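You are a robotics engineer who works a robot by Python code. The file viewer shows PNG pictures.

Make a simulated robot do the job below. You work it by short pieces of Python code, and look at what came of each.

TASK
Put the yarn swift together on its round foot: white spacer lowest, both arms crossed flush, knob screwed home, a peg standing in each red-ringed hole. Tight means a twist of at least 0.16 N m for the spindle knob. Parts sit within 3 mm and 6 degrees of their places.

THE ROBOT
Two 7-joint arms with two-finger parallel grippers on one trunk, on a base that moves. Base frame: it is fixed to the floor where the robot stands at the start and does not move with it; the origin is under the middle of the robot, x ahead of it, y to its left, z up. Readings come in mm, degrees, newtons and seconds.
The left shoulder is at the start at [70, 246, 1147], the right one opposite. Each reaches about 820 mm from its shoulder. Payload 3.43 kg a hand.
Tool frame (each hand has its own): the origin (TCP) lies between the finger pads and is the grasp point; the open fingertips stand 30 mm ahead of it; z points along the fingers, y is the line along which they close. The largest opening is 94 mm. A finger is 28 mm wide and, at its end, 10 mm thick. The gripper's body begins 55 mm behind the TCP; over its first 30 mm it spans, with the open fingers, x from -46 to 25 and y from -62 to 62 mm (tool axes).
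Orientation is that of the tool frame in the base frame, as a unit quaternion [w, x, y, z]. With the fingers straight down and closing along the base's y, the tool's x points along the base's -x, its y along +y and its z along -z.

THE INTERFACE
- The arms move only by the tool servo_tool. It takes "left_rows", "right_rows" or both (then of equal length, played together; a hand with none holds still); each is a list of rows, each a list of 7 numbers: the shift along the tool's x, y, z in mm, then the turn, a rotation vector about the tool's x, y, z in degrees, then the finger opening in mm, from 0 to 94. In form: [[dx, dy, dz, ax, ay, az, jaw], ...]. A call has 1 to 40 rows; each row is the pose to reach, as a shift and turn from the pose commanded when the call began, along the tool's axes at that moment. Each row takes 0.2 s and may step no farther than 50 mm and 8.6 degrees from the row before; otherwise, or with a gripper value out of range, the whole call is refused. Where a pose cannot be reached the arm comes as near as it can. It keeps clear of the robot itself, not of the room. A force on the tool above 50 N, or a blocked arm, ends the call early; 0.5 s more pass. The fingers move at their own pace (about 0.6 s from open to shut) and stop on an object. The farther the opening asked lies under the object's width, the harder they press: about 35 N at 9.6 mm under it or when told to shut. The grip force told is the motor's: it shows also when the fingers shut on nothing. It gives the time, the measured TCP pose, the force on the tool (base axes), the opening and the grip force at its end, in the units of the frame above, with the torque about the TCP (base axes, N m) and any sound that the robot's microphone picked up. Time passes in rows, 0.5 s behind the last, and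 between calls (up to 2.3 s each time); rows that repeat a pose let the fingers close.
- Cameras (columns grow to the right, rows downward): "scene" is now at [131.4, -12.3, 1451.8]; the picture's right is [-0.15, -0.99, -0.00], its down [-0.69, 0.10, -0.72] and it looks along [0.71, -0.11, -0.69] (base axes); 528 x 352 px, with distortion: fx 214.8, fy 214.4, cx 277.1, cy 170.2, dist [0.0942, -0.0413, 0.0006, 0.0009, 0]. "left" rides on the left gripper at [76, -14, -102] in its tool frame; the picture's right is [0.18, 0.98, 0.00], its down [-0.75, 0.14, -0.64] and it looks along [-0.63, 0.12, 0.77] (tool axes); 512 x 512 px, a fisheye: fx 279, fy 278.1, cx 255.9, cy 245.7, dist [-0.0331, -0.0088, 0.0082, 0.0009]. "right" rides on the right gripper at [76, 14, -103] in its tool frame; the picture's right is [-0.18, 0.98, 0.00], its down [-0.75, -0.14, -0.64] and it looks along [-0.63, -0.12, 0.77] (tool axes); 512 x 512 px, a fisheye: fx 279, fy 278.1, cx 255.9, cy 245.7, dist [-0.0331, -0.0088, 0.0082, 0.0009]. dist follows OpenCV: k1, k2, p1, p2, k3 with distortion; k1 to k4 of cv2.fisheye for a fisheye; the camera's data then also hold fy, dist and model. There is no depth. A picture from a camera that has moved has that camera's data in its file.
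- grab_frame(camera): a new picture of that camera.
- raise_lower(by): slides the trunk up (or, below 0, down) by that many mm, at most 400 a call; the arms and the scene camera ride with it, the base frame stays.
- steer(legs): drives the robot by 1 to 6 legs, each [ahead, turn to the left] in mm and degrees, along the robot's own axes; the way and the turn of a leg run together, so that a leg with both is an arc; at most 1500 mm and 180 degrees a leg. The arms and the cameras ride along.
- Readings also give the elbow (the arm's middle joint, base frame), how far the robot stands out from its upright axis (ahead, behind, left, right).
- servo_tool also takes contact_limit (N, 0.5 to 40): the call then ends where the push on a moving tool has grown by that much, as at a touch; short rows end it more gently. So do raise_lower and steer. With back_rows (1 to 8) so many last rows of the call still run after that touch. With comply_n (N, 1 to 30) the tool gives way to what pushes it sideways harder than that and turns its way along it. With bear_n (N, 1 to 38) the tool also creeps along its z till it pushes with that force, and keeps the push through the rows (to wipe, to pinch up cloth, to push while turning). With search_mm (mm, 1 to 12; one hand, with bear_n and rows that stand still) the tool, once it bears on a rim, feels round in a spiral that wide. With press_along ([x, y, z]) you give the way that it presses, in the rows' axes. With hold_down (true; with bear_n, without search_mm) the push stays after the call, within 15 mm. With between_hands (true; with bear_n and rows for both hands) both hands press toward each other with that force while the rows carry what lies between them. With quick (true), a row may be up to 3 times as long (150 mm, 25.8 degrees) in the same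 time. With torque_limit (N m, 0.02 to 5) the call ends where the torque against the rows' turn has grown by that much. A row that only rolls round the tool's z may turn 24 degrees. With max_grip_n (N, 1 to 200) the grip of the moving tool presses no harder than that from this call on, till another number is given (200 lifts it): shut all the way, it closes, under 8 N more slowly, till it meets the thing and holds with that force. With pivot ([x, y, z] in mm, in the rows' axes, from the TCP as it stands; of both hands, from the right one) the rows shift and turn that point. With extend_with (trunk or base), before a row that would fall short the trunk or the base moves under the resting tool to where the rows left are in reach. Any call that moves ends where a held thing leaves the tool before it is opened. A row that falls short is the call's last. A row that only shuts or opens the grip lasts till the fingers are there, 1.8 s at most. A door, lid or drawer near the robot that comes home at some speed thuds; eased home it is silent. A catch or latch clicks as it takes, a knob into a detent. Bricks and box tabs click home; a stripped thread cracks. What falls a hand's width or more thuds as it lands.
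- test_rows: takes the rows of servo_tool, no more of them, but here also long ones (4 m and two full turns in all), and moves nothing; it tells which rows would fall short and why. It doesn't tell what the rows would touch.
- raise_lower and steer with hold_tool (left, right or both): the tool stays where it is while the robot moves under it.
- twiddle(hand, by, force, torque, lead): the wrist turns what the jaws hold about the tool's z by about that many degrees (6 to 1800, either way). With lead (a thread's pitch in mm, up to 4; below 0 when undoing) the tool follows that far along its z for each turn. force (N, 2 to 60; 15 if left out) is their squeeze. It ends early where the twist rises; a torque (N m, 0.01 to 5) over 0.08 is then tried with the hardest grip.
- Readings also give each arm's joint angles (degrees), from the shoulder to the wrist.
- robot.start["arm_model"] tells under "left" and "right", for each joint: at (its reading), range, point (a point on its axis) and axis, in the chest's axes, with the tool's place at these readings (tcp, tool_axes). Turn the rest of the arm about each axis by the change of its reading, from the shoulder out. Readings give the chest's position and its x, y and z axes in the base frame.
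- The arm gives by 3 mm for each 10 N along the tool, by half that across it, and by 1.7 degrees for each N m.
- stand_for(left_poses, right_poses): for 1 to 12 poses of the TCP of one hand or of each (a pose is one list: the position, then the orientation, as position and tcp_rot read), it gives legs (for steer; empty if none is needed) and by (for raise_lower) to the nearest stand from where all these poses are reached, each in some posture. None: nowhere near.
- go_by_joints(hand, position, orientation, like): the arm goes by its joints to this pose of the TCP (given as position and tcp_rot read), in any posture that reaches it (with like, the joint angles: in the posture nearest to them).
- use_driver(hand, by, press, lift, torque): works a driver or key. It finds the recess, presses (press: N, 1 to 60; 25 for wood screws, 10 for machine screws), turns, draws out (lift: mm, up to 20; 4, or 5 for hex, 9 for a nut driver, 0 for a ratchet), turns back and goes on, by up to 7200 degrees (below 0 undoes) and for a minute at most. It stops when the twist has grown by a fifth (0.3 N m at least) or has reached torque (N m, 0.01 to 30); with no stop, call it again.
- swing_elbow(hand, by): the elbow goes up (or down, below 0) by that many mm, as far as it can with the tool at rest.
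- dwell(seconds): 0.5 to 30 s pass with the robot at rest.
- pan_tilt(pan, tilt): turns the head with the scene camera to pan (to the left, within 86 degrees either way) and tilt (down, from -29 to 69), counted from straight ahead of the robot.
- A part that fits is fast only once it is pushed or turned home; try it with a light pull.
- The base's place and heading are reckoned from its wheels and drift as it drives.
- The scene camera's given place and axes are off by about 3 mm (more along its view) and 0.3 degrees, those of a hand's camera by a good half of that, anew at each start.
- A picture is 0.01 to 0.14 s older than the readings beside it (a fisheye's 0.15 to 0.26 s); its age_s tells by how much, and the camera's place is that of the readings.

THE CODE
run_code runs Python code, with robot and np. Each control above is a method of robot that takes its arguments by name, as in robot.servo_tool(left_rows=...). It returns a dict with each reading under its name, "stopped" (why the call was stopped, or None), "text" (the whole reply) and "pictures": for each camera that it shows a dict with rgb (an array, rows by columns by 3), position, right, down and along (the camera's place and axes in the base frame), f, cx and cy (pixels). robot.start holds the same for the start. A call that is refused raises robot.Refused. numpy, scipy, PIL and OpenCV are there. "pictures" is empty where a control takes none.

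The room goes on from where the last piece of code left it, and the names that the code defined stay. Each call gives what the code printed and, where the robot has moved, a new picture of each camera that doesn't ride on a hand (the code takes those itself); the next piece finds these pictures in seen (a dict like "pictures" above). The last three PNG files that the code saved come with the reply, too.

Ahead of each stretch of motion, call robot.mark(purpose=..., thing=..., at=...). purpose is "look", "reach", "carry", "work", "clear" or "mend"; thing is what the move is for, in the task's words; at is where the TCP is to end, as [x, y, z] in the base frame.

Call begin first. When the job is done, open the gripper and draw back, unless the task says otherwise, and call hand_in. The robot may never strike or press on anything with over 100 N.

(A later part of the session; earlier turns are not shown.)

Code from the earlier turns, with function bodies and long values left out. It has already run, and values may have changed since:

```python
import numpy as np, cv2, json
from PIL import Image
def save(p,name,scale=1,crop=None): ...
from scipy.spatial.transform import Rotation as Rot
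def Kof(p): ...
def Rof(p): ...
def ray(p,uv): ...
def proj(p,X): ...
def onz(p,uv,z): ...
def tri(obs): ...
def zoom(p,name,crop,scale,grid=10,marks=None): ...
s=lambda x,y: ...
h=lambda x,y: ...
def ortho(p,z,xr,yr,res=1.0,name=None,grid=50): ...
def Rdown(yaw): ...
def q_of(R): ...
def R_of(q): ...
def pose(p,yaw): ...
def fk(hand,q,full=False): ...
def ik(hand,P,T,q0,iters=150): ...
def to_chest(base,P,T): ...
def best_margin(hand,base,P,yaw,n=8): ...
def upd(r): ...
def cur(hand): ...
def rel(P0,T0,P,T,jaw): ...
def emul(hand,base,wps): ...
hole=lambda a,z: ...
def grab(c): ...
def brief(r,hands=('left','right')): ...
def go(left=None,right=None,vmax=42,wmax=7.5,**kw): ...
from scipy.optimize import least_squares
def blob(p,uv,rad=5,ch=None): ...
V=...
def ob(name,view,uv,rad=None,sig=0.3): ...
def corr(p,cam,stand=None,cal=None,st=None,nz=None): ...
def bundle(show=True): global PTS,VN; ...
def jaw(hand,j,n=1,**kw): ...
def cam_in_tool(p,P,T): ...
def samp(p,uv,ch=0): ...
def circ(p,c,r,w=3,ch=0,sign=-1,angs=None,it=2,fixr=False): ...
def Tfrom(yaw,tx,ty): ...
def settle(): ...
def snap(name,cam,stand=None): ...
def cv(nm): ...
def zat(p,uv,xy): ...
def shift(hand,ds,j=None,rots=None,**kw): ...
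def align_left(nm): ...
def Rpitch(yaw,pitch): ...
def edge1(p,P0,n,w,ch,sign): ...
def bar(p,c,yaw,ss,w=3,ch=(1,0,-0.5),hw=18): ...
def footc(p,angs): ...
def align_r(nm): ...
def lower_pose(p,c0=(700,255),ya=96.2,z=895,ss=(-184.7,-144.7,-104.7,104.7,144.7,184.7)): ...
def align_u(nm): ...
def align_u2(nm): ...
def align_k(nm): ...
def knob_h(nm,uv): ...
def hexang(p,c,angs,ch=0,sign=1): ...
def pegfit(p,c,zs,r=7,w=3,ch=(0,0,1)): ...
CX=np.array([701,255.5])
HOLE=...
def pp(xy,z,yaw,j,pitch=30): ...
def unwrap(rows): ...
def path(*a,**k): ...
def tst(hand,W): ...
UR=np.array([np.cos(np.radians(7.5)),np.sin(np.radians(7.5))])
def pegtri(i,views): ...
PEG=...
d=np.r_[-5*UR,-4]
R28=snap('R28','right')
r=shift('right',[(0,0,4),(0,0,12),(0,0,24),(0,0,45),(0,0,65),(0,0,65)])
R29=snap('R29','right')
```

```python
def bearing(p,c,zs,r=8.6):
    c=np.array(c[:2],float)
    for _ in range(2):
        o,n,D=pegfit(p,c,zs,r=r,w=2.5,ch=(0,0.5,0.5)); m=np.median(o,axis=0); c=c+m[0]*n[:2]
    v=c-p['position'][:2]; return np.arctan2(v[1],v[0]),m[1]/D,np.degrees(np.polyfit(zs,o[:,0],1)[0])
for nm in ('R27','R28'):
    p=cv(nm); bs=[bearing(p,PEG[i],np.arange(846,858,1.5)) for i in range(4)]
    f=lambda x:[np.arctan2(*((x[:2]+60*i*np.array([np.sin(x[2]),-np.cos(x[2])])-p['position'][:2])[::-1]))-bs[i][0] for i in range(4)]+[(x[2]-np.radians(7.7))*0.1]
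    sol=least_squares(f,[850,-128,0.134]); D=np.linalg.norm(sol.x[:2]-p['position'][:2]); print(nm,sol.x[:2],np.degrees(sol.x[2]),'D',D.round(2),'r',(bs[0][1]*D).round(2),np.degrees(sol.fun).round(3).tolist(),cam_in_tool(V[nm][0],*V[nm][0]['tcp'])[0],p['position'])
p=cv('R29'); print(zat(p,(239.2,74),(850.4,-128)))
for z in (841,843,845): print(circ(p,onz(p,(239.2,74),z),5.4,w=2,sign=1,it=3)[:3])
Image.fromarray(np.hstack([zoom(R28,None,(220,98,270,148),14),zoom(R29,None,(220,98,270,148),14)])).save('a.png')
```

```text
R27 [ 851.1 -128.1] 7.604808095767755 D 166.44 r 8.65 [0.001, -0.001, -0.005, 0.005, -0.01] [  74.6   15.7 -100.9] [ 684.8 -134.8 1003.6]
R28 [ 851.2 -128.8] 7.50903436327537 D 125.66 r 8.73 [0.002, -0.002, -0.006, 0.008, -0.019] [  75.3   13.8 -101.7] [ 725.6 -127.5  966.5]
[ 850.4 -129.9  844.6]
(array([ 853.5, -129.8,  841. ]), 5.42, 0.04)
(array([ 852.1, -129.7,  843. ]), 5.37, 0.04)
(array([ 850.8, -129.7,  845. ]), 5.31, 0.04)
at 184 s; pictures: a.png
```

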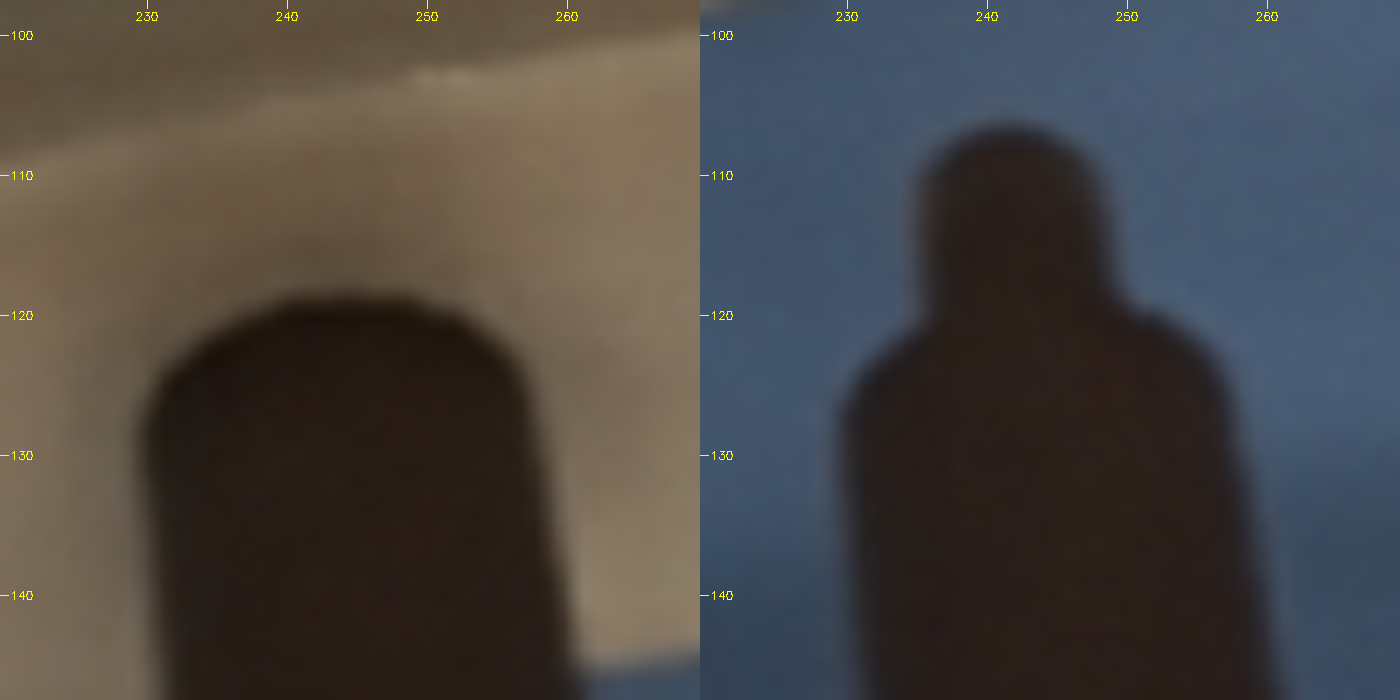

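```python
def setpeg(nm,xy):
    """peg standing in the rack at xy (in that picture's frame) -> in-hand model"""
    global PG
    p=cv(nm); v=np.array(xy)-p['position'][:2]; u=v/np.linalg.norm(v)
    X=np.r_[np.array(xy)-8.75*u,843.5]; zb=843.5+edge1(p,X,np.array([0,0,1.]),5,0,-1)
    Rc=Rof(p); P,T=V[nm][0]['tcp']
    PG=dict(base=Rc.T@(np.r_[xy,zb]-p['position']),up=Rc.T@[0,0,1.],T=T,tipT=T.T@(np.r_[xy,zb-TEN]-P),yaw=np.degrees(np.arctan2(-T[0,1],T[1,1])))
    print('shoulder z',round(zb,2),'D',np.linalg.norm(v).round(2),'tip in tool',PG['tipT'])
TEN=18
setpeg('R28',(851.0,-128.8))
p=cv('R28'); print('tip',zat(p,(241.7,106.2),np.array([851.0-4.5,-128.8])))
def over(xy,ztip,yaw,j=0):
    T=Rot.from_euler('z',yaw-PG['yaw'],degrees=True).as_matrix()@PG['T']; return (np.r_[xy,ztip]-T@PG['tipT'],T,j)
go(right=[over((820,-40),945,20),over((745,200),965,58),over(HOLE['D']+[6,-25],935,93),over(HOLE['D'],903,96.6)])
brief(settle(),['right'])
R30=snap('R30','right'); save(R30,'r.png',2); L30=snap('L30','left'); zoom(L30,'a.png',(250,140,350,240),10);
```

```text
shoulder z 843.81 D 125.43 tip in tool [37.4 -1.1 81.9]
tip [ 846.5 -128.9  826.9]
right [681.0, 431.3, 993.7] yaw 96.92 tilt(-3.14,29.09) F [-0.3, -0.5, -0.1] M [-0.01, -0.02, 0.01] open 20.8 grip 35.2 q [95, -8, 84, 62, -54, -68, -2]
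t 189.1 chest z 1148.2 stopped: None ["right joints allow a turn about the tool's z of: [200.0, -180.0]"]
right [680.9, 431.5, 993.7] yaw 96.92 tilt(-3.14,29.09) F [-0.5, 0.5, 0.1] M [0.01, -0.03, -0.01] open 20.8 grip 35.0 q [95, -8, 84, 62, -54, -68, -2]
t 189.6 chest z 1148.2 stopped: None []
at 190 s; pictures: scene, r.png, a.png
```

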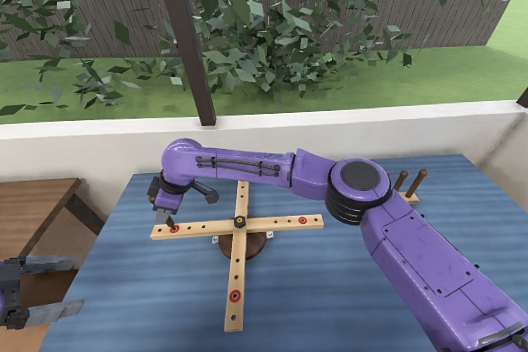

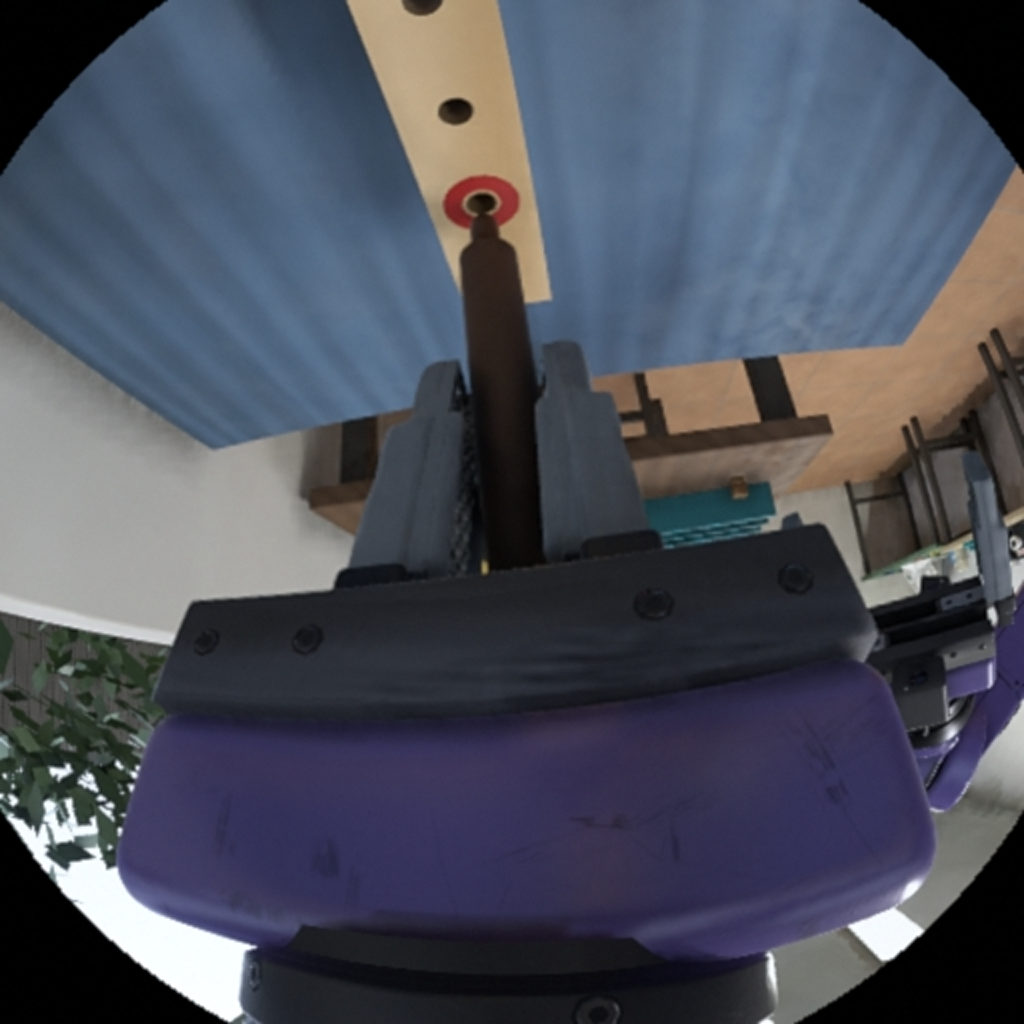

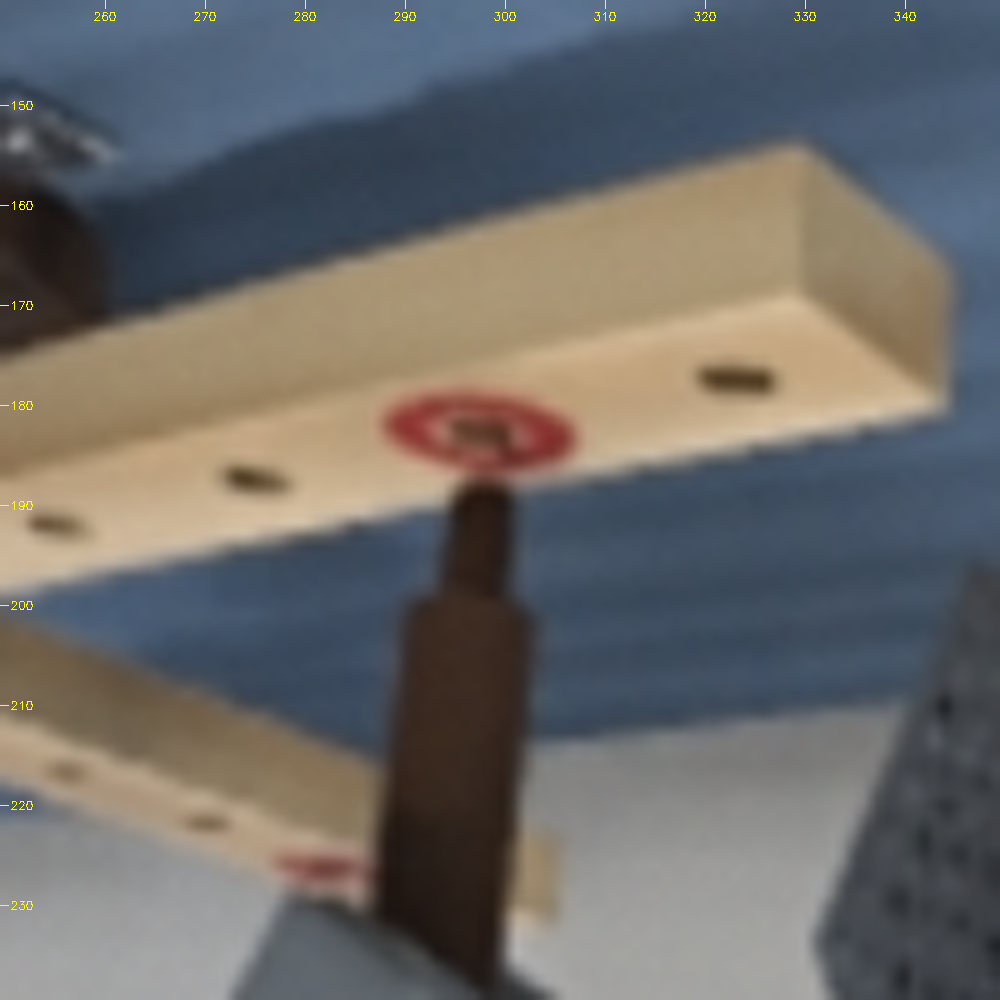

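```python
TEN=17.5
def ring(p,xy,z,skip=35,w=3):
    a0=np.degrees(np.arctan2(xy[1]-p['position'][1],xy[0]-p['position'][0]))
    return circ(p,np.r_[xy,z],12.8,w=w,ch=1,sign=1,angs=a0+np.arange(skip,361-skip,5),it=4)
def align_p(nm,key,radial,nmL=None):
    p=cv(nm); Rc=Rof(p); o=p['position']; up=Rc@PG['up']; tip=o+Rc@PG['base']-TEN*up
    z=895.5; xy=HOLE[key]; ya=np.degrees(np.arctan2(*(xy-o[:2])[::-1])); ya=radial+round((ya-radial)/180)*180
    u=np.array([np.cos(np.radians(ya)),np.sin(np.radians(ya)),0])
    for _ in range(3):
        c=ring(p,xy,z,w=2.8); B=bar(p,c[0],ya,np.r_[-50:20:2.]); wd=B[0][0]-B[1][0]-15*np.radians(B[0][1]-B[1][1])
        k=36.3/wd; X=o+(c[0]-o)*k; xy,z=X[:2],X[2]
    c=ring(p,xy,z,w=2); h2=circ(p,c[0]-40*u,4.9,w=2.5,sign=1,it=3)
    d=c[0]-tip; print('hole',c[0],'ring r',c[1],'spacing',np.linalg.norm(h2[0]-c[0]).round(2),'hole r',h2[1],'arm yaw',B[0][1],B[1][1],'\n tip',tip,'lean',np.degrees(up[:2]).round(2).tolist(),'delta',d.round(2).tolist())
    bb=bearing(p,tip,tip[2]+np.arange(30,60,2.)); v=tip[:2]+45*up[:2]-o[:2]; print(' peg lateral slip',round((bb[0]-np.arctan2(v[1],v[0]))*np.linalg.norm(v),2),'r',round(bb[1]*np.linalg.norm(v),2))
    if nmL:
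        q=cv(nmL); a0=np.degrees(np.arctan2(*(xy-q['position'][:2])[::-1]))
        im=q['rgb'].astype(float); red=np.clip(im[...,0]/(im[...,1]+1)-1.45,0,0.5); u0=proj(q,c[0]); Y,X=np.mgrid[:512,:512]; wgt=red*((abs(X-u0[0])<14)&(abs(Y-u0[1])<6.5))
        uv=np.array([(X*wgt).sum(),(Y*wgt).sum()])/wgt.sum(); H=zat(q,uv,xy)
        oo,n,D=pegfit(q,H,H[2]-d[2]+np.arange(20,34,1.),r=8.8,w=3.5,ch=(0,0,1)); print(' left: peg offset',np.median(oo,axis=0).round(2).tolist(),'along',n.round(2).tolist(),'right cam says',round(-d@n,2))
    return d
d=align_p('R30','D',96.6,'L30')
```

```text
hole [682.4 441.7 895.5] ring r 12.84 spacing 40.02 hole r 4.99 arm yaw 96.27 96.37 
 tip [681.5 441.9 905.1] lean [0.05, -0.45] delta [0.84, -0.2, -9.65]
 peg lateral slip 0.36 r 8.67
 left: peg offset [0.26, 8.46] along [0.55, 0.83, 0.0] right cam says -0.3
at 190 s; pictures: none, as the robot has not moved
```

```python
r=shift('right',[(1.0,-0.5,-z) for z in (3,6,8.5,10.5,12.5,15,19,23,26,28)],contact_limit=4)
brief(settle(),['right'])
R31=snap('R31','right'); L31=snap('L31','left')
Image.fromarray(np.hstack([zoom(R31,None,(195,60,295,160),7),zoom(L31,None,(250,140,350,240),7)])).save('a.png')
d=align_p('R31','D',96.6,'L31')
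```

```text
right [680.2, 431.2, 966.8] yaw 96.92 tilt(-3.14,29.09) F [0.8, 0.4, 0.2] M [-0.02, 0.0, 0.0] open 20.8 grip 35.3 q [93, -8, 82, 62, -56, -64, -3]
t 192.0 chest z 1148.3 stopped: None ["right joints allow a turn about the tool's z of: [200.0, -170.0]"]
right [680.2, 431.2, 966.6] yaw 96.92 tilt(-3.14,29.09) F [-0.6, -0.1, -0.3] M [0.0, -0.02, 0.0] open 20.8 grip 34.9 q [93, -8, 82, 62, -56, -64, -3]
t 192.5 chest z 1148.2 stopped: None []
hole [680.6 441.1 894.5] ring r 12.91 spacing 39.95 hole r 4.98 arm yaw 96.14 96.35 
 tip [680.  439.9 878.4] lean [-0.08, -0.48] delta [0.59, 1.17, 16.1]
 peg lateral slip 0.36 r 8.75
 left: peg offset [-0.38, 8.48] along [0.55, 0.83, 0.0] right cam says -1.3
at 193 s; pictures: scene, a.png
```

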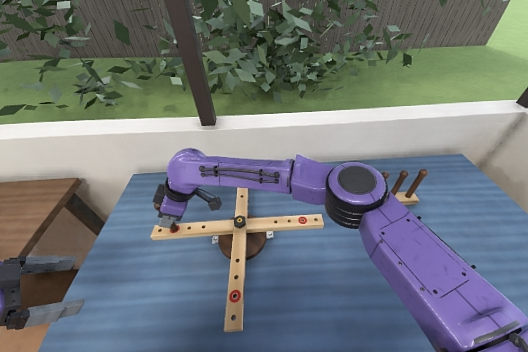

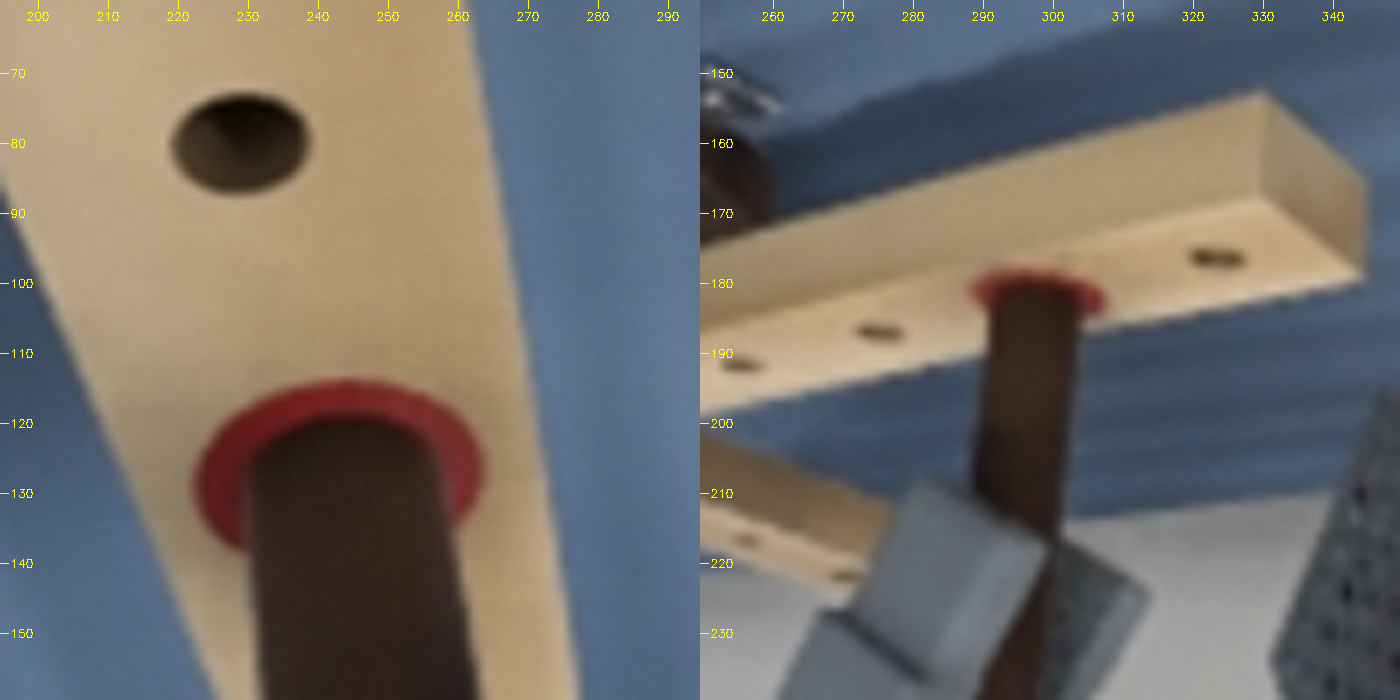

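```python
robot.mark(purpose='work',thing='first peg',at=[680,431,962])
r=shift('right',[(0,0,-z) for z in (1.5,3,4.5,6,6)],contact_limit=5)
R32=snap('R32','right'); L32=snap('L32','left')
Image.fromarray(np.hstack([zoom(R32,None,(195,60,295,160),7),zoom(L32,None,(250,140,350,240),7)])).save('a.png')
d=align_p('R32','D',96.6,'L32')
```

```text
right [679.8, 430.7, 960.8] yaw 96.92 tilt(-3.14,29.09) F [-0.7, -0.2, 0.5] M [0.0, 0.0, 0.0] open 20.8 grip 35.2 q [92, -8, 82, 62, -56, -64, -4]
t 194.2 chest z 1148.2 stopped: None ["right joints allow a turn about the tool's z of: [200.0, -170.0]"]
hole [680.8 441.5 887.9] ring r 12.79 spacing 38.92 hole r 4.96 arm yaw 95.98 96.86 
 tip [680.2 440.2 871.5] lean [0.06, -0.38] delta [0.58, 1.25, 16.45]
 peg lateral slip 0.37 r 8.73
 left: peg offset [-1.44, 8.63] along [0.55, 0.84, 0.0] right cam says -1.37
at 194 s; pictures: scene, a.png
```

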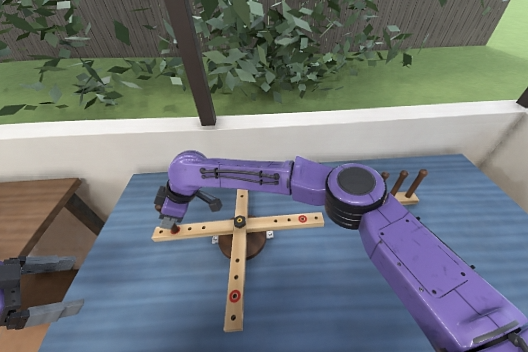

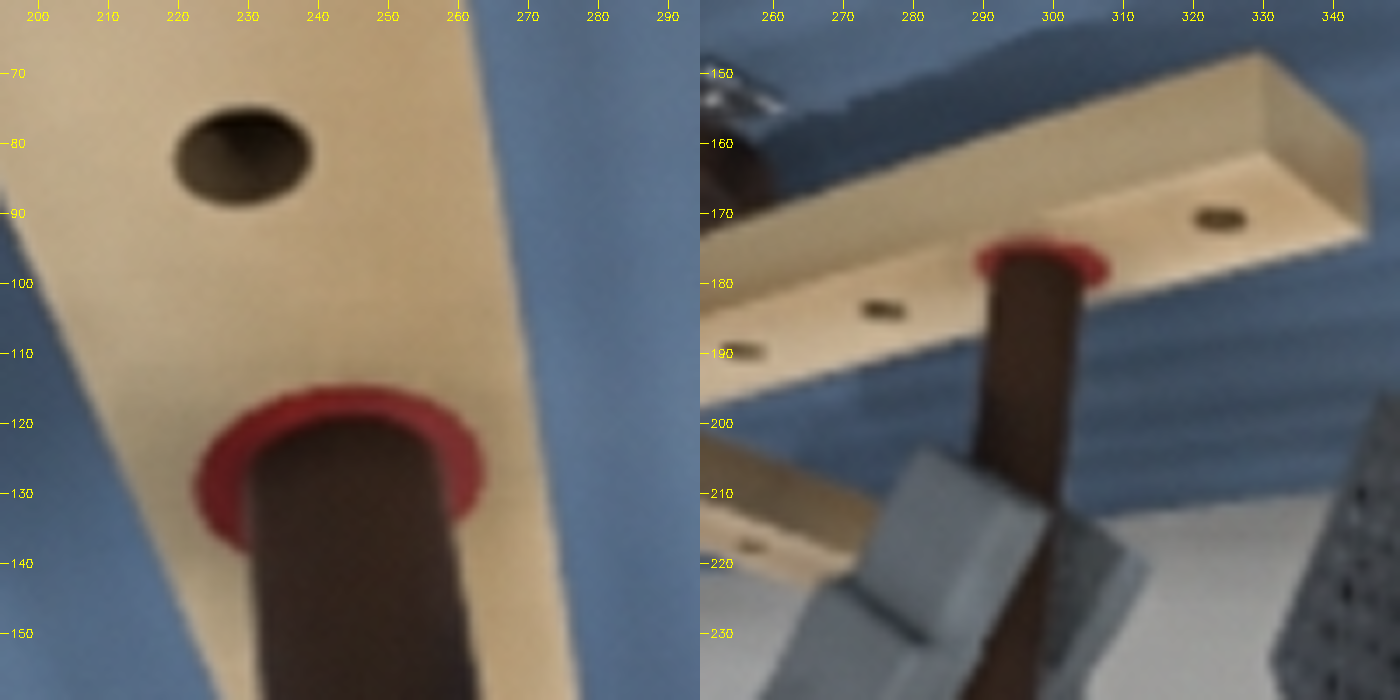

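```python
def back_off(yaw,thing,lift0=0):
    u=np.array([np.cos(np.radians(yaw)),np.sin(np.radians(yaw)),0]); Z=np.array([0,0,1.])
    e=-50*u+(35+lift0)*Z
    robot.mark(purpose='clear',thing=thing,at=[float(v) for v in cur('right')[0]+e])
    ds=[lift0*Z,lift0*Z,-10*u+(8+lift0)*Z,-30*u+(22+lift0)*Z,e]; js=[38]*5
    if lift0: ds=[lift0*Z/2,lift0*Z,lift0*Z]+ds; js=[0,0,0]+js
    return shift('right',ds,j=js)
def gp(i,back=0,dz=0,j=38): return pp(PEG[i]-(3.6+back)*UR,906.7+dz,7.5,j)
back_off(96.6,'first peg',6.5)
robot.mark(purpose='reach',thing='second peg',at=[float(v) for v in gp(1)[0]])
go(right=[((715,230,1020),Rpitch(72,30),38),((775,-90,990),Rpitch(18,30),38),gp(1,40,35)])
brief(settle(),['right'])
R33=snap('R33','right'); save(R33,'r.png',2); L33=snap('L33','left'); zoom(L33,'a.png',(70,120,370,290),4,grid=20); S33=snap('S33','scene')
def lat(nm,i):
    p=cv(nm); o,n,D=pegfit(p,PEG[i],np.arange(862,935,8.),r=8.7,w=3.5); m=np.median(o,axis=0); print('peg',i,'lateral',m.round(2).tolist(),cam_in_tool(V[nm][0],*V[nm][0]['tcp'])[0]); return m[0]
lat('R33',1)
```

```text
right [684.5, 381.8, 1002.0] yaw 96.94 tilt(-3.07,29.17) F [-1.2, 0.2, -0.8] M [-0.02, 0.03, -0.02] open 37.5 grip 0.0 q [97, 3, 84, 75, -55, -66, 0]
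t 196.6 chest z 1148.8 stopped: None ["right joints allow a turn about the tool's z of: [210.0, -180.0]"]
right [810.8, -194.6, 951.3] yaw 7.89 tilt(28.37,3.72) F [-0.2, 1.0, 0.8] M [0.03, 0.02, 0.0] open 37.5 grip 0.1 q [119, 86, 55, 114, -89, -68, 54]
t 200.4 chest z 1149.1 stopped: None ["right joints allow a turn about the tool's z of: [110.0, -220.0]"]
right [810.4, -194.8, 951.5] yaw 8.05 tilt(28.37,3.64) F [0.6, 0.0, 1.1] M [-0.01, 0.02, -0.01] open 37.5 grip 0.0 q [119, 86, 55, 114, -89, -68, 54]
t 200.9 chest z 1149.1 stopped: None []
peg 1 lateral [-2.1, 8.58] [  74.5   13.8 -103. ]
at 201 s; pictures: scene, r.png, a.png
```

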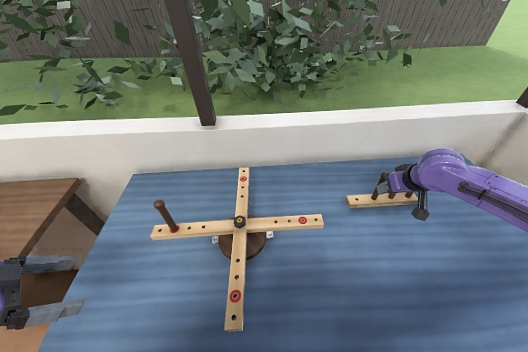

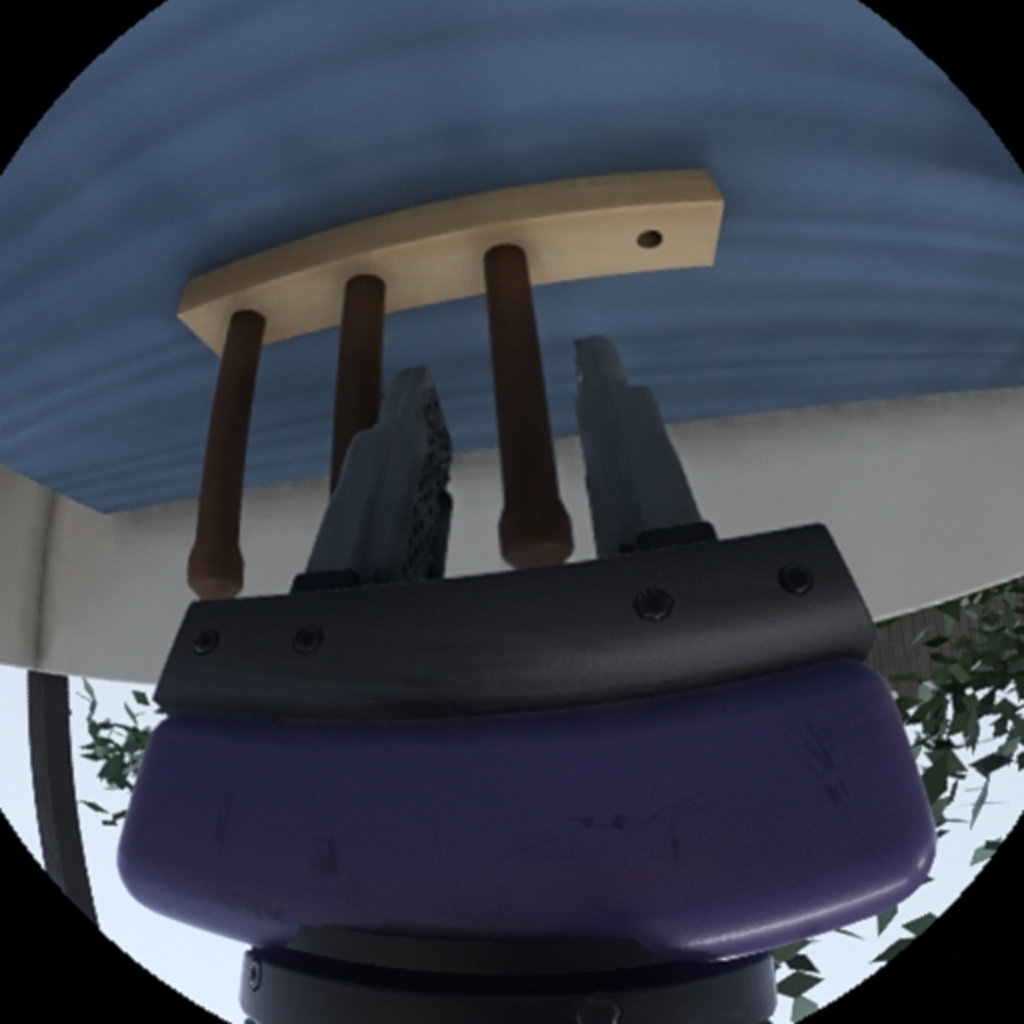

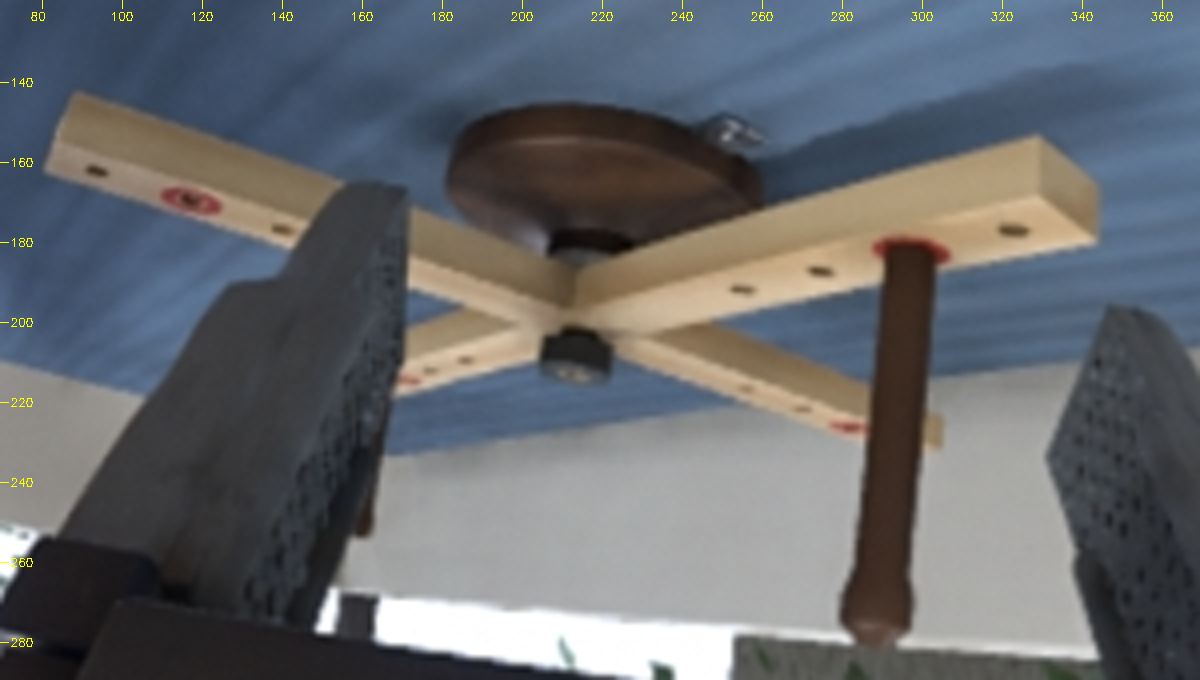

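```python
YC=Rof(cv('R28')).T@R28['tcp'][1][:,1]; MID=YC@(PG['base']+65*PG['up'])
def rackfit(nm,i0):
    p=cv(nm); o=p['position']; obs=[]
    for i in range(4):
        if i>=i0:
            b_=bearing(p,PEG[i]+OFF,np.arange(846,858,1.5))[0]; D=np.linalg.norm(PEG[i]-o[:2]); u=np.array([np.cos(b_),np.sin(b_)])
            X=np.r_[o[:2]+(D-8.75)*u,843.8]; X[2]+=edge1(p,X,np.array([0,0,1.]),5,0,-1); X[2]+=edge1(p,X,np.array([0,0,1.]),3,0,-1)
            obs.append((i,'peg',proj(p,X),u))
        else:
            q=blob(p,blob(p,proj(p,np.r_[PEG[i]+OFF,843.8]),11),10); c=circ(p,onz(p,q,843.8),5.35,w=2,sign=1,it=3); obs.append((i,'hole',proj(p,c[0]),np.zeros(2)))
    at=lambda x,i:x[:2]+60*i*np.array([np.sin(x[2]),-np.cos(x[2])])
    f=lambda x:np.concatenate([proj(p,np.r_[at(x,i)-8.75*u,x[3]])-q for i,k,q,u in obs])
    sol=least_squares(f,[850,-128,0.132,843.8]); print('rack',sol.x[:2],np.degrees(sol.x[2]).round(2),sol.x[3].round(1),'res',np.abs(sol.fun).max().round(2)); return at(sol.x,i0)
OFF=np.zeros(2); print('check',rackfit('R28',0))
def take(i,nm,name):
    global OFF
    p=cv(nm); m=lat(nm,i); NR=np.array([-UR[1],UR[0]]); OFF=m*NR
    X=np.r_[PEG[i]+OFF,908]; off=YC@(Rof(p).T@(X-p['position']))-MID
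    P,T=cur('right'); G,TG,_=gp(i); G=G+T[:,1]*(off-T[:,1]@(G-P)); print('offset',round(off,2),'to',G,'nominal',gp(i)[0])
    go(right=[(G,TG,38)],vmax=22); r=jaw('right',0); snap(name,'right')
    assert 16<r['right_opening']<23
    setpeg(name,rackfit(name,i))
take(1,'R33','R34')
robot.mark(purpose='carry',thing='second peg',at=[float(v) for v in over(HOLE['C'],878,6.4)[0]])
P,T=cur('right')
go(right=[(P+[0,0,30],T,0),(P+[0,0,75],T,0),over((865,20),945,7),over(HOLE['C']+[0,-30],935,6.4),over(HOLE['C'],902,6.4)],vmax=36)
brief(settle(),['right'])
R35=snap('R35','right'); save(R35,'r.png',2); d=align_p('R35','C',6.4)
```

```text
rack [ 851.7 -128.8] 7.36 843.1 res 0.09
check [ 851.7 -128.8]
peg 1 lateral [-2.1, 8.58] [  74.5   13.8 -103. ]
offset 1.44 to [ 849.6 -188.1  915.4] nominal [ 849.6 -188.3  915.4]
right [849.7, -188.1, 916.5] yaw 7.17 tilt(28.16,3.78) F [0.7, -0.4, -0.3] M [-0.03, 0.01, -0.01] open 37.5 grip 0.1 q [114, 76, 52, 104, -91, -57, 52]
t 202.2 chest z 1149.1 stopped: None ["right joints allow a turn about the tool's z of: [120.0, -220.0]"]
right [849.8, -188.1, 916.5] yaw 7.17 tilt(28.16,3.78) F [0.0, 0.4, -0.7] M [-0.01, -0.02, 0.0] open 20.9 grip 34.8 q [114, 76, 52, 104, -91, -57, 52]
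t 202.7 chest z 1149.1 stopped: None ["right joints allow a turn about the tool's z of: [120.0, -220.0]"]
rack [ 853.3 -128.5] 7.42 841.4 res 0.35
shoulder z 841.57 D 125.32 tip in tool [36.2 -1.6 85.8]
right [873.7, 276.5, 995.3] yaw 6.27 tilt(28.63,3.24) F [0.2, -0.2, 1.1] M [0.02, -0.02, 0.01] open 20.9 grip 35.3 q [104, -3, 67, 56, -71, -76, 88]
t 206.8 chest z 1149.0 stopped: None ["right joints allow a turn about the tool's z of: [90.0, -260.0]"]
right [874.1, 276.4, 995.1] yaw 6.27 tilt(28.63,3.24) F [0.1, -0.5, 0.2] M [0.01, 0.0, -0.02] open 20.9 grip 34.9 q [104, -3, 67, 56, -71, -76, 87]
t 207.3 chest z 1149.0 stopped: None []
hole [885.7 276.1 896.2] ring r 12.88 spacing 39.99 hole r 5.04 arm yaw 6.24 6.16 
 tip [884.  277.8 904. ] lean [-0.47, 0.25] delta [1.72, -1.77, -7.86]
 peg lateral slip 0.78 r 8.78
at 207 s; pictures: scene, r.png
```

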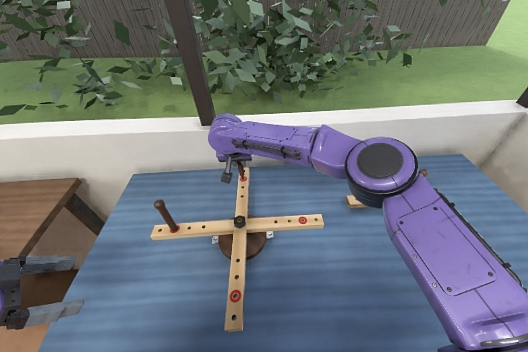

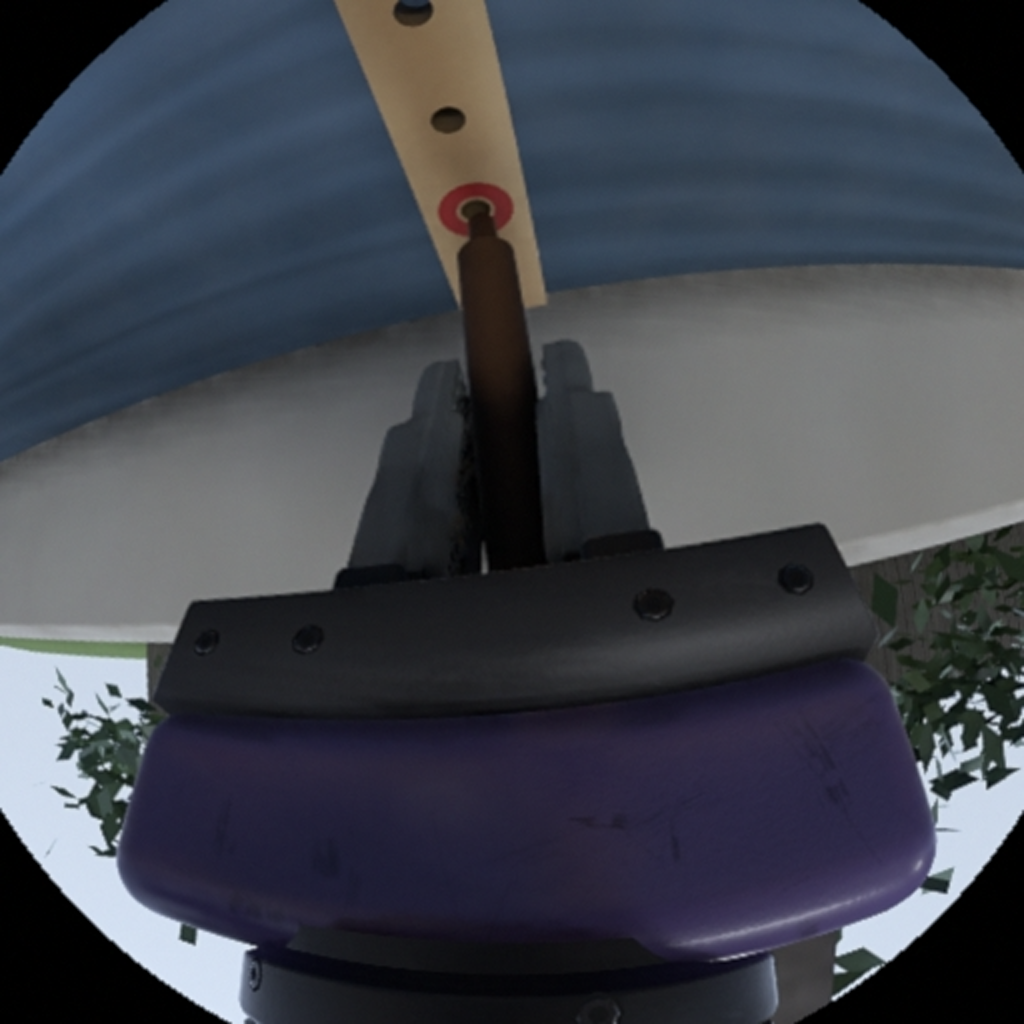

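```python
def tipslip(nm):
    p=cv(nm); Rc=Rof(p); o=p['position']; up=Rc@PG['up']; tip=o+Rc@PG['base']-TEN*up
    hs=np.arange(21,66,1.5); e=[]
    for hh in hs:
        X=tip+hh*up; oo,n,D=pegfit(p,X,[X[2]],r=8.75,w=2.5,ch=(0,0,1)); e.append(oo[0,0])
    sol=least_squares(lambda x:x[0]+x[1]*hs-np.array(e),[0,0],loss='cauchy',f_scale=0.1); print('tip slip',sol.x[0].round(2),'lean',np.degrees(sol.x[1]).round(2)); return sol.x[0]*n,np.array([n[1],-n[0],0])
def insert(nm,d,name):
    sl,u=tipslip(nm); c=d-sl-0.3*u; gap=-d[2]; print('correction',c)
    assert np.hypot(c[0],c[1])<6 and 3<gap<16
    zs=[gap*0.35,gap-2,gap,gap+2,gap+5,gap+9,gap+13,gap+16,gap+18]
    r=shift('right',[(c[0],c[1],-z) for z in zs],contact_limit=4)
    brief(settle(),['right']); snap(name,'right')
insert('R35',d,'R36'); L36=snap('L36','left')
Image.fromarray(np.hstack([zoom(V['R36'][0],None,(195,60,295,160),7),zoom(L36,None,(230,170,330,270),7)])).save('a.png')
d=align_p('R36','C',6.4)
```

```text
tip slip -0.22 lean 1.22
correction [ 1.4 -1.5 -7.9]
right [875.7, 275.2, 966.0] yaw 6.27 tilt(28.63,3.24) F [-0.2, 1.0, -0.6] M [0.0, 0.0, 0.04] open 20.9 grip 34.8 q [102, -3, 64, 56, -73, -73, 88]
t 209.5 chest z 1149.0 stopped: None ["right joints allow a turn about the tool's z of: [90.0, -260.0]"]
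right [875.6, 275.3, 966.0] yaw 6.27 tilt(28.63,3.24) F [0.2, -0.6, 0.4] M [-0.01, -0.03, 0.01] open 20.9 grip 35.1 q [102, -3, 64, 56, -73, -73, 88]
t 210.0 chest z 1149.0 stopped: None []
hole [886.2 276.1 894.2] ring r 12.91 spacing 39.95 hole r 5.06 arm yaw 6.15 6.22 
 tip [885.3 276.2 877.2] lean [-0.45, 0.23] delta [0.86, -0.12, 17.06]
 peg lateral slip 0.71 r 8.8
at 210 s; pictures: scene, a.png
```

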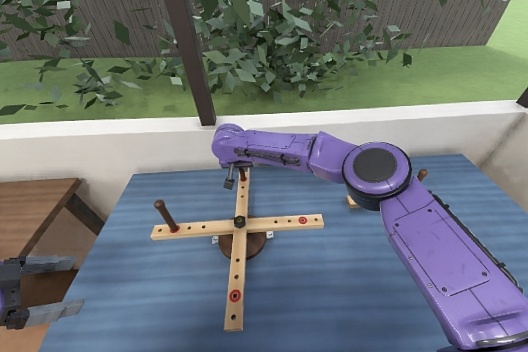

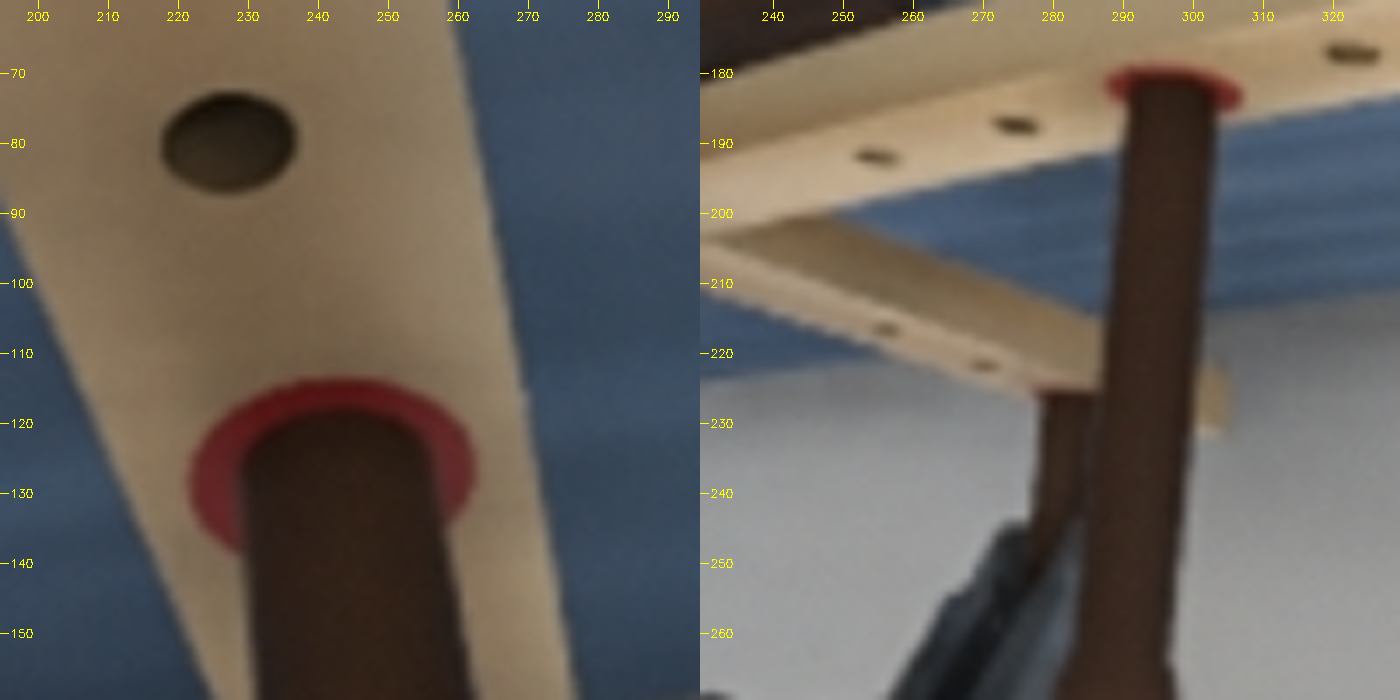

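```python
back_off(6.4,'second peg')
robot.mark(purpose='reach',thing='third peg',at=[float(v) for v in gp(2)[0]])
go(right=[((815,20,1000),Rpitch(7,30),38),gp(2,40,35)])
brief(settle(),['right'])
R37=snap('R37','right'); save(R37,'r.png',2); lat('R37',2)
```

```text
right [825.2, 270.4, 1004.2] yaw 6.40 tilt(28.53,3.26) F [0.2, -0.4, 0.1] M [-0.01, 0.02, 0.0] open 37.6 grip 0.1 q [111, 2, 65, 72, -71, -77, 98]
t 211.9 chest z 1149.3 stopped: None ["right joints allow a turn about the tool's z of: [90.0, -270.0]"]
right [817.0, -254.0, 947.8] yaw 7.35 tilt(28.38,3.71) F [-0.4, 0.7, -1.6] M [0.02, -0.03, 0.02] open 37.6 grip 0.1 q [126, 92, 49, 108, -85, -68, 42]
t 215.2 chest z 1149.4 stopped: None ["right joints allow a turn about the tool's z of: [130.0, -210.0]"]
right [816.9, -254.1, 947.7] yaw 7.25 tilt(28.49,3.58) F [0.3, 0.5, -0.5] M [0.0, 0.01, 0.03] open 37.6 grip 0.0 q [126, 92, 49, 108, -86, -68, 42]
t 215.7 chest z 1149.4 stopped: None []
peg 2 lateral [-0.15, 8.53] [  74.    15.5 -102.5]
at 216 s; pictures: scene, r.png
```

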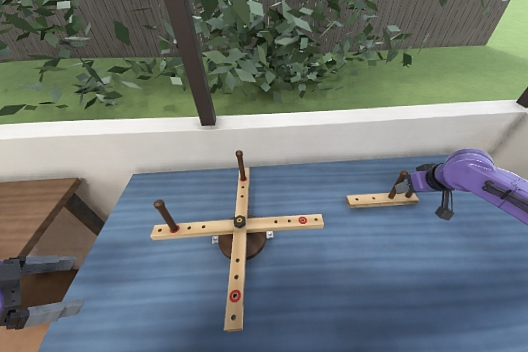

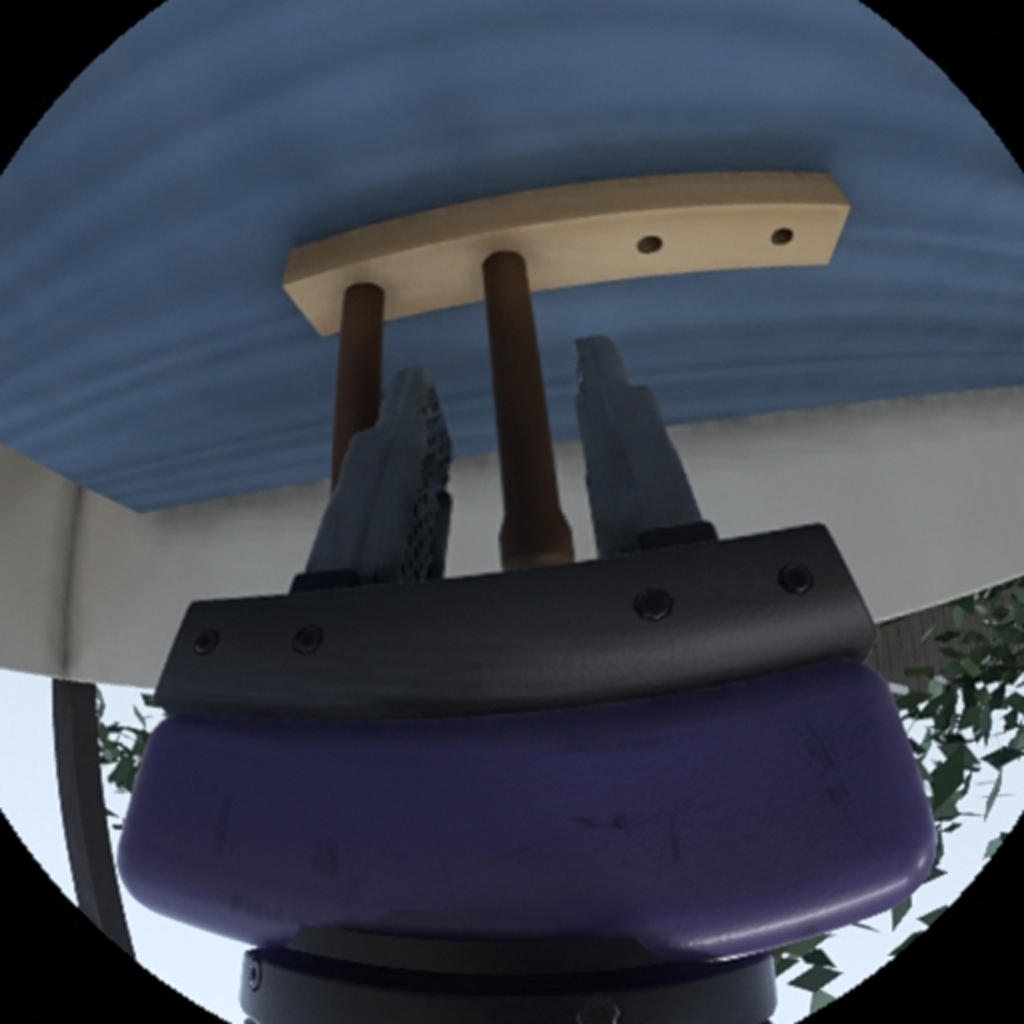

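```python
take(2,'R37','R38')
robot.mark(purpose='carry',thing='third peg',at=[float(v) for v in over(HOLE['B'],878,6.3)[0]])
P,T=cur('right')
HOLE['B']=CX+184.7*np.array([np.cos(np.radians(186.25)),np.sin(np.radians(186.25))])
W=[(P+[0,0,30],T,0),(P+[0,0,75],T,0),over((790,-20),940,7),over((660,165),945,6.5),over(HOLE['B']+[20,-8],930,6.3),over(HOLE['B'],902,6.3)]
t=tst('right',W+[over(HOLE['B'],876,6.3),over(HOLE['B']-[10,1],975,6.3)]); print(t)
if 'every row' in t:
    go(right=W,vmax=36)
    brief(settle(),['right'])
    R39=snap('R39','right'); save(R39,'r.png',2); L39=snap('L39','left'); save(L39,'l.png',2); d=align_p('R39','B',6.3,'L39')
```

```text
peg 2 lateral [-0.15, 8.53] [  74.    15.5 -102.5]
offset 0.97 to [ 857.7 -248.   915.4] nominal [ 857.7 -247.5  915.4]
right [858.5, -246.6, 916.6] yaw 7.88 tilt(28.17,3.71) F [0.0, 0.0, -0.2] M [0.01, -0.04, 0.0] open 37.6 grip 0.0 q [120, 80, 45, 97, -84, -55, 38]
t 216.9 chest z 1149.4 stopped: None ["right joints allow a turn about the tool's z of: [130.0, -210.0]"]
right [858.6, -246.5, 916.5] yaw 7.82 tilt(28.16,3.93) F [0.6, 0.0, 0.2] M [0.03, -0.05, 0.01] open 20.7 grip 35.2 q [120, 80, 45, 97, -84, -55, 38]
t 217.4 chest z 1149.4 stopped: None ["right joints allow a turn about the tool's z of: [130.0, -210.0]"]
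rack [ 852.5 -128.5] 7.64 843.4 res 0.29
shoulder z 843.51 D 124.77 tip in tool [36.6 -2.4 83.3]
every row is in reach
right [509.0, 237.9, 992.7] yaw 6.03 tilt(28.24,3.05) F [0.0, 0.4, 0.5] M [0.0, 0.01, -0.04] open 20.8 grip 34.6 q [137, -5, 73, 124, -62, -79, 151]
t 222.4 chest z 1148.3 stopped: None ["right joints allow a turn about the tool's z of: [40.0, -360.0]"]
right [509.2, 237.8, 992.8] yaw 5.91 tilt(28.24,3.02) F [-0.4, -0.1, -0.6] M [0.01, -0.01, 0.01] open 20.8 grip 34.3 q [137, -5, 73, 124, -61, -79, 151]
t 222.9 chest z 1148.3 stopped: None []
hole [518.3 234.1 895.8] ring r 12.88 spacing 40.07 hole r 4.97 arm yaw 6.19 6.06 
 tip [517.7 235.9 901.1] lean [0.05, 0.05] delta [0.63, -1.77, -5.27]
 peg lateral slip 0.91 r 8.46
 left: peg offset [0.44, 8.67] along [0.96, 0.29, 0.0] right cam says -0.09
at 223 s; pictures: scene, r.png, l.png
```

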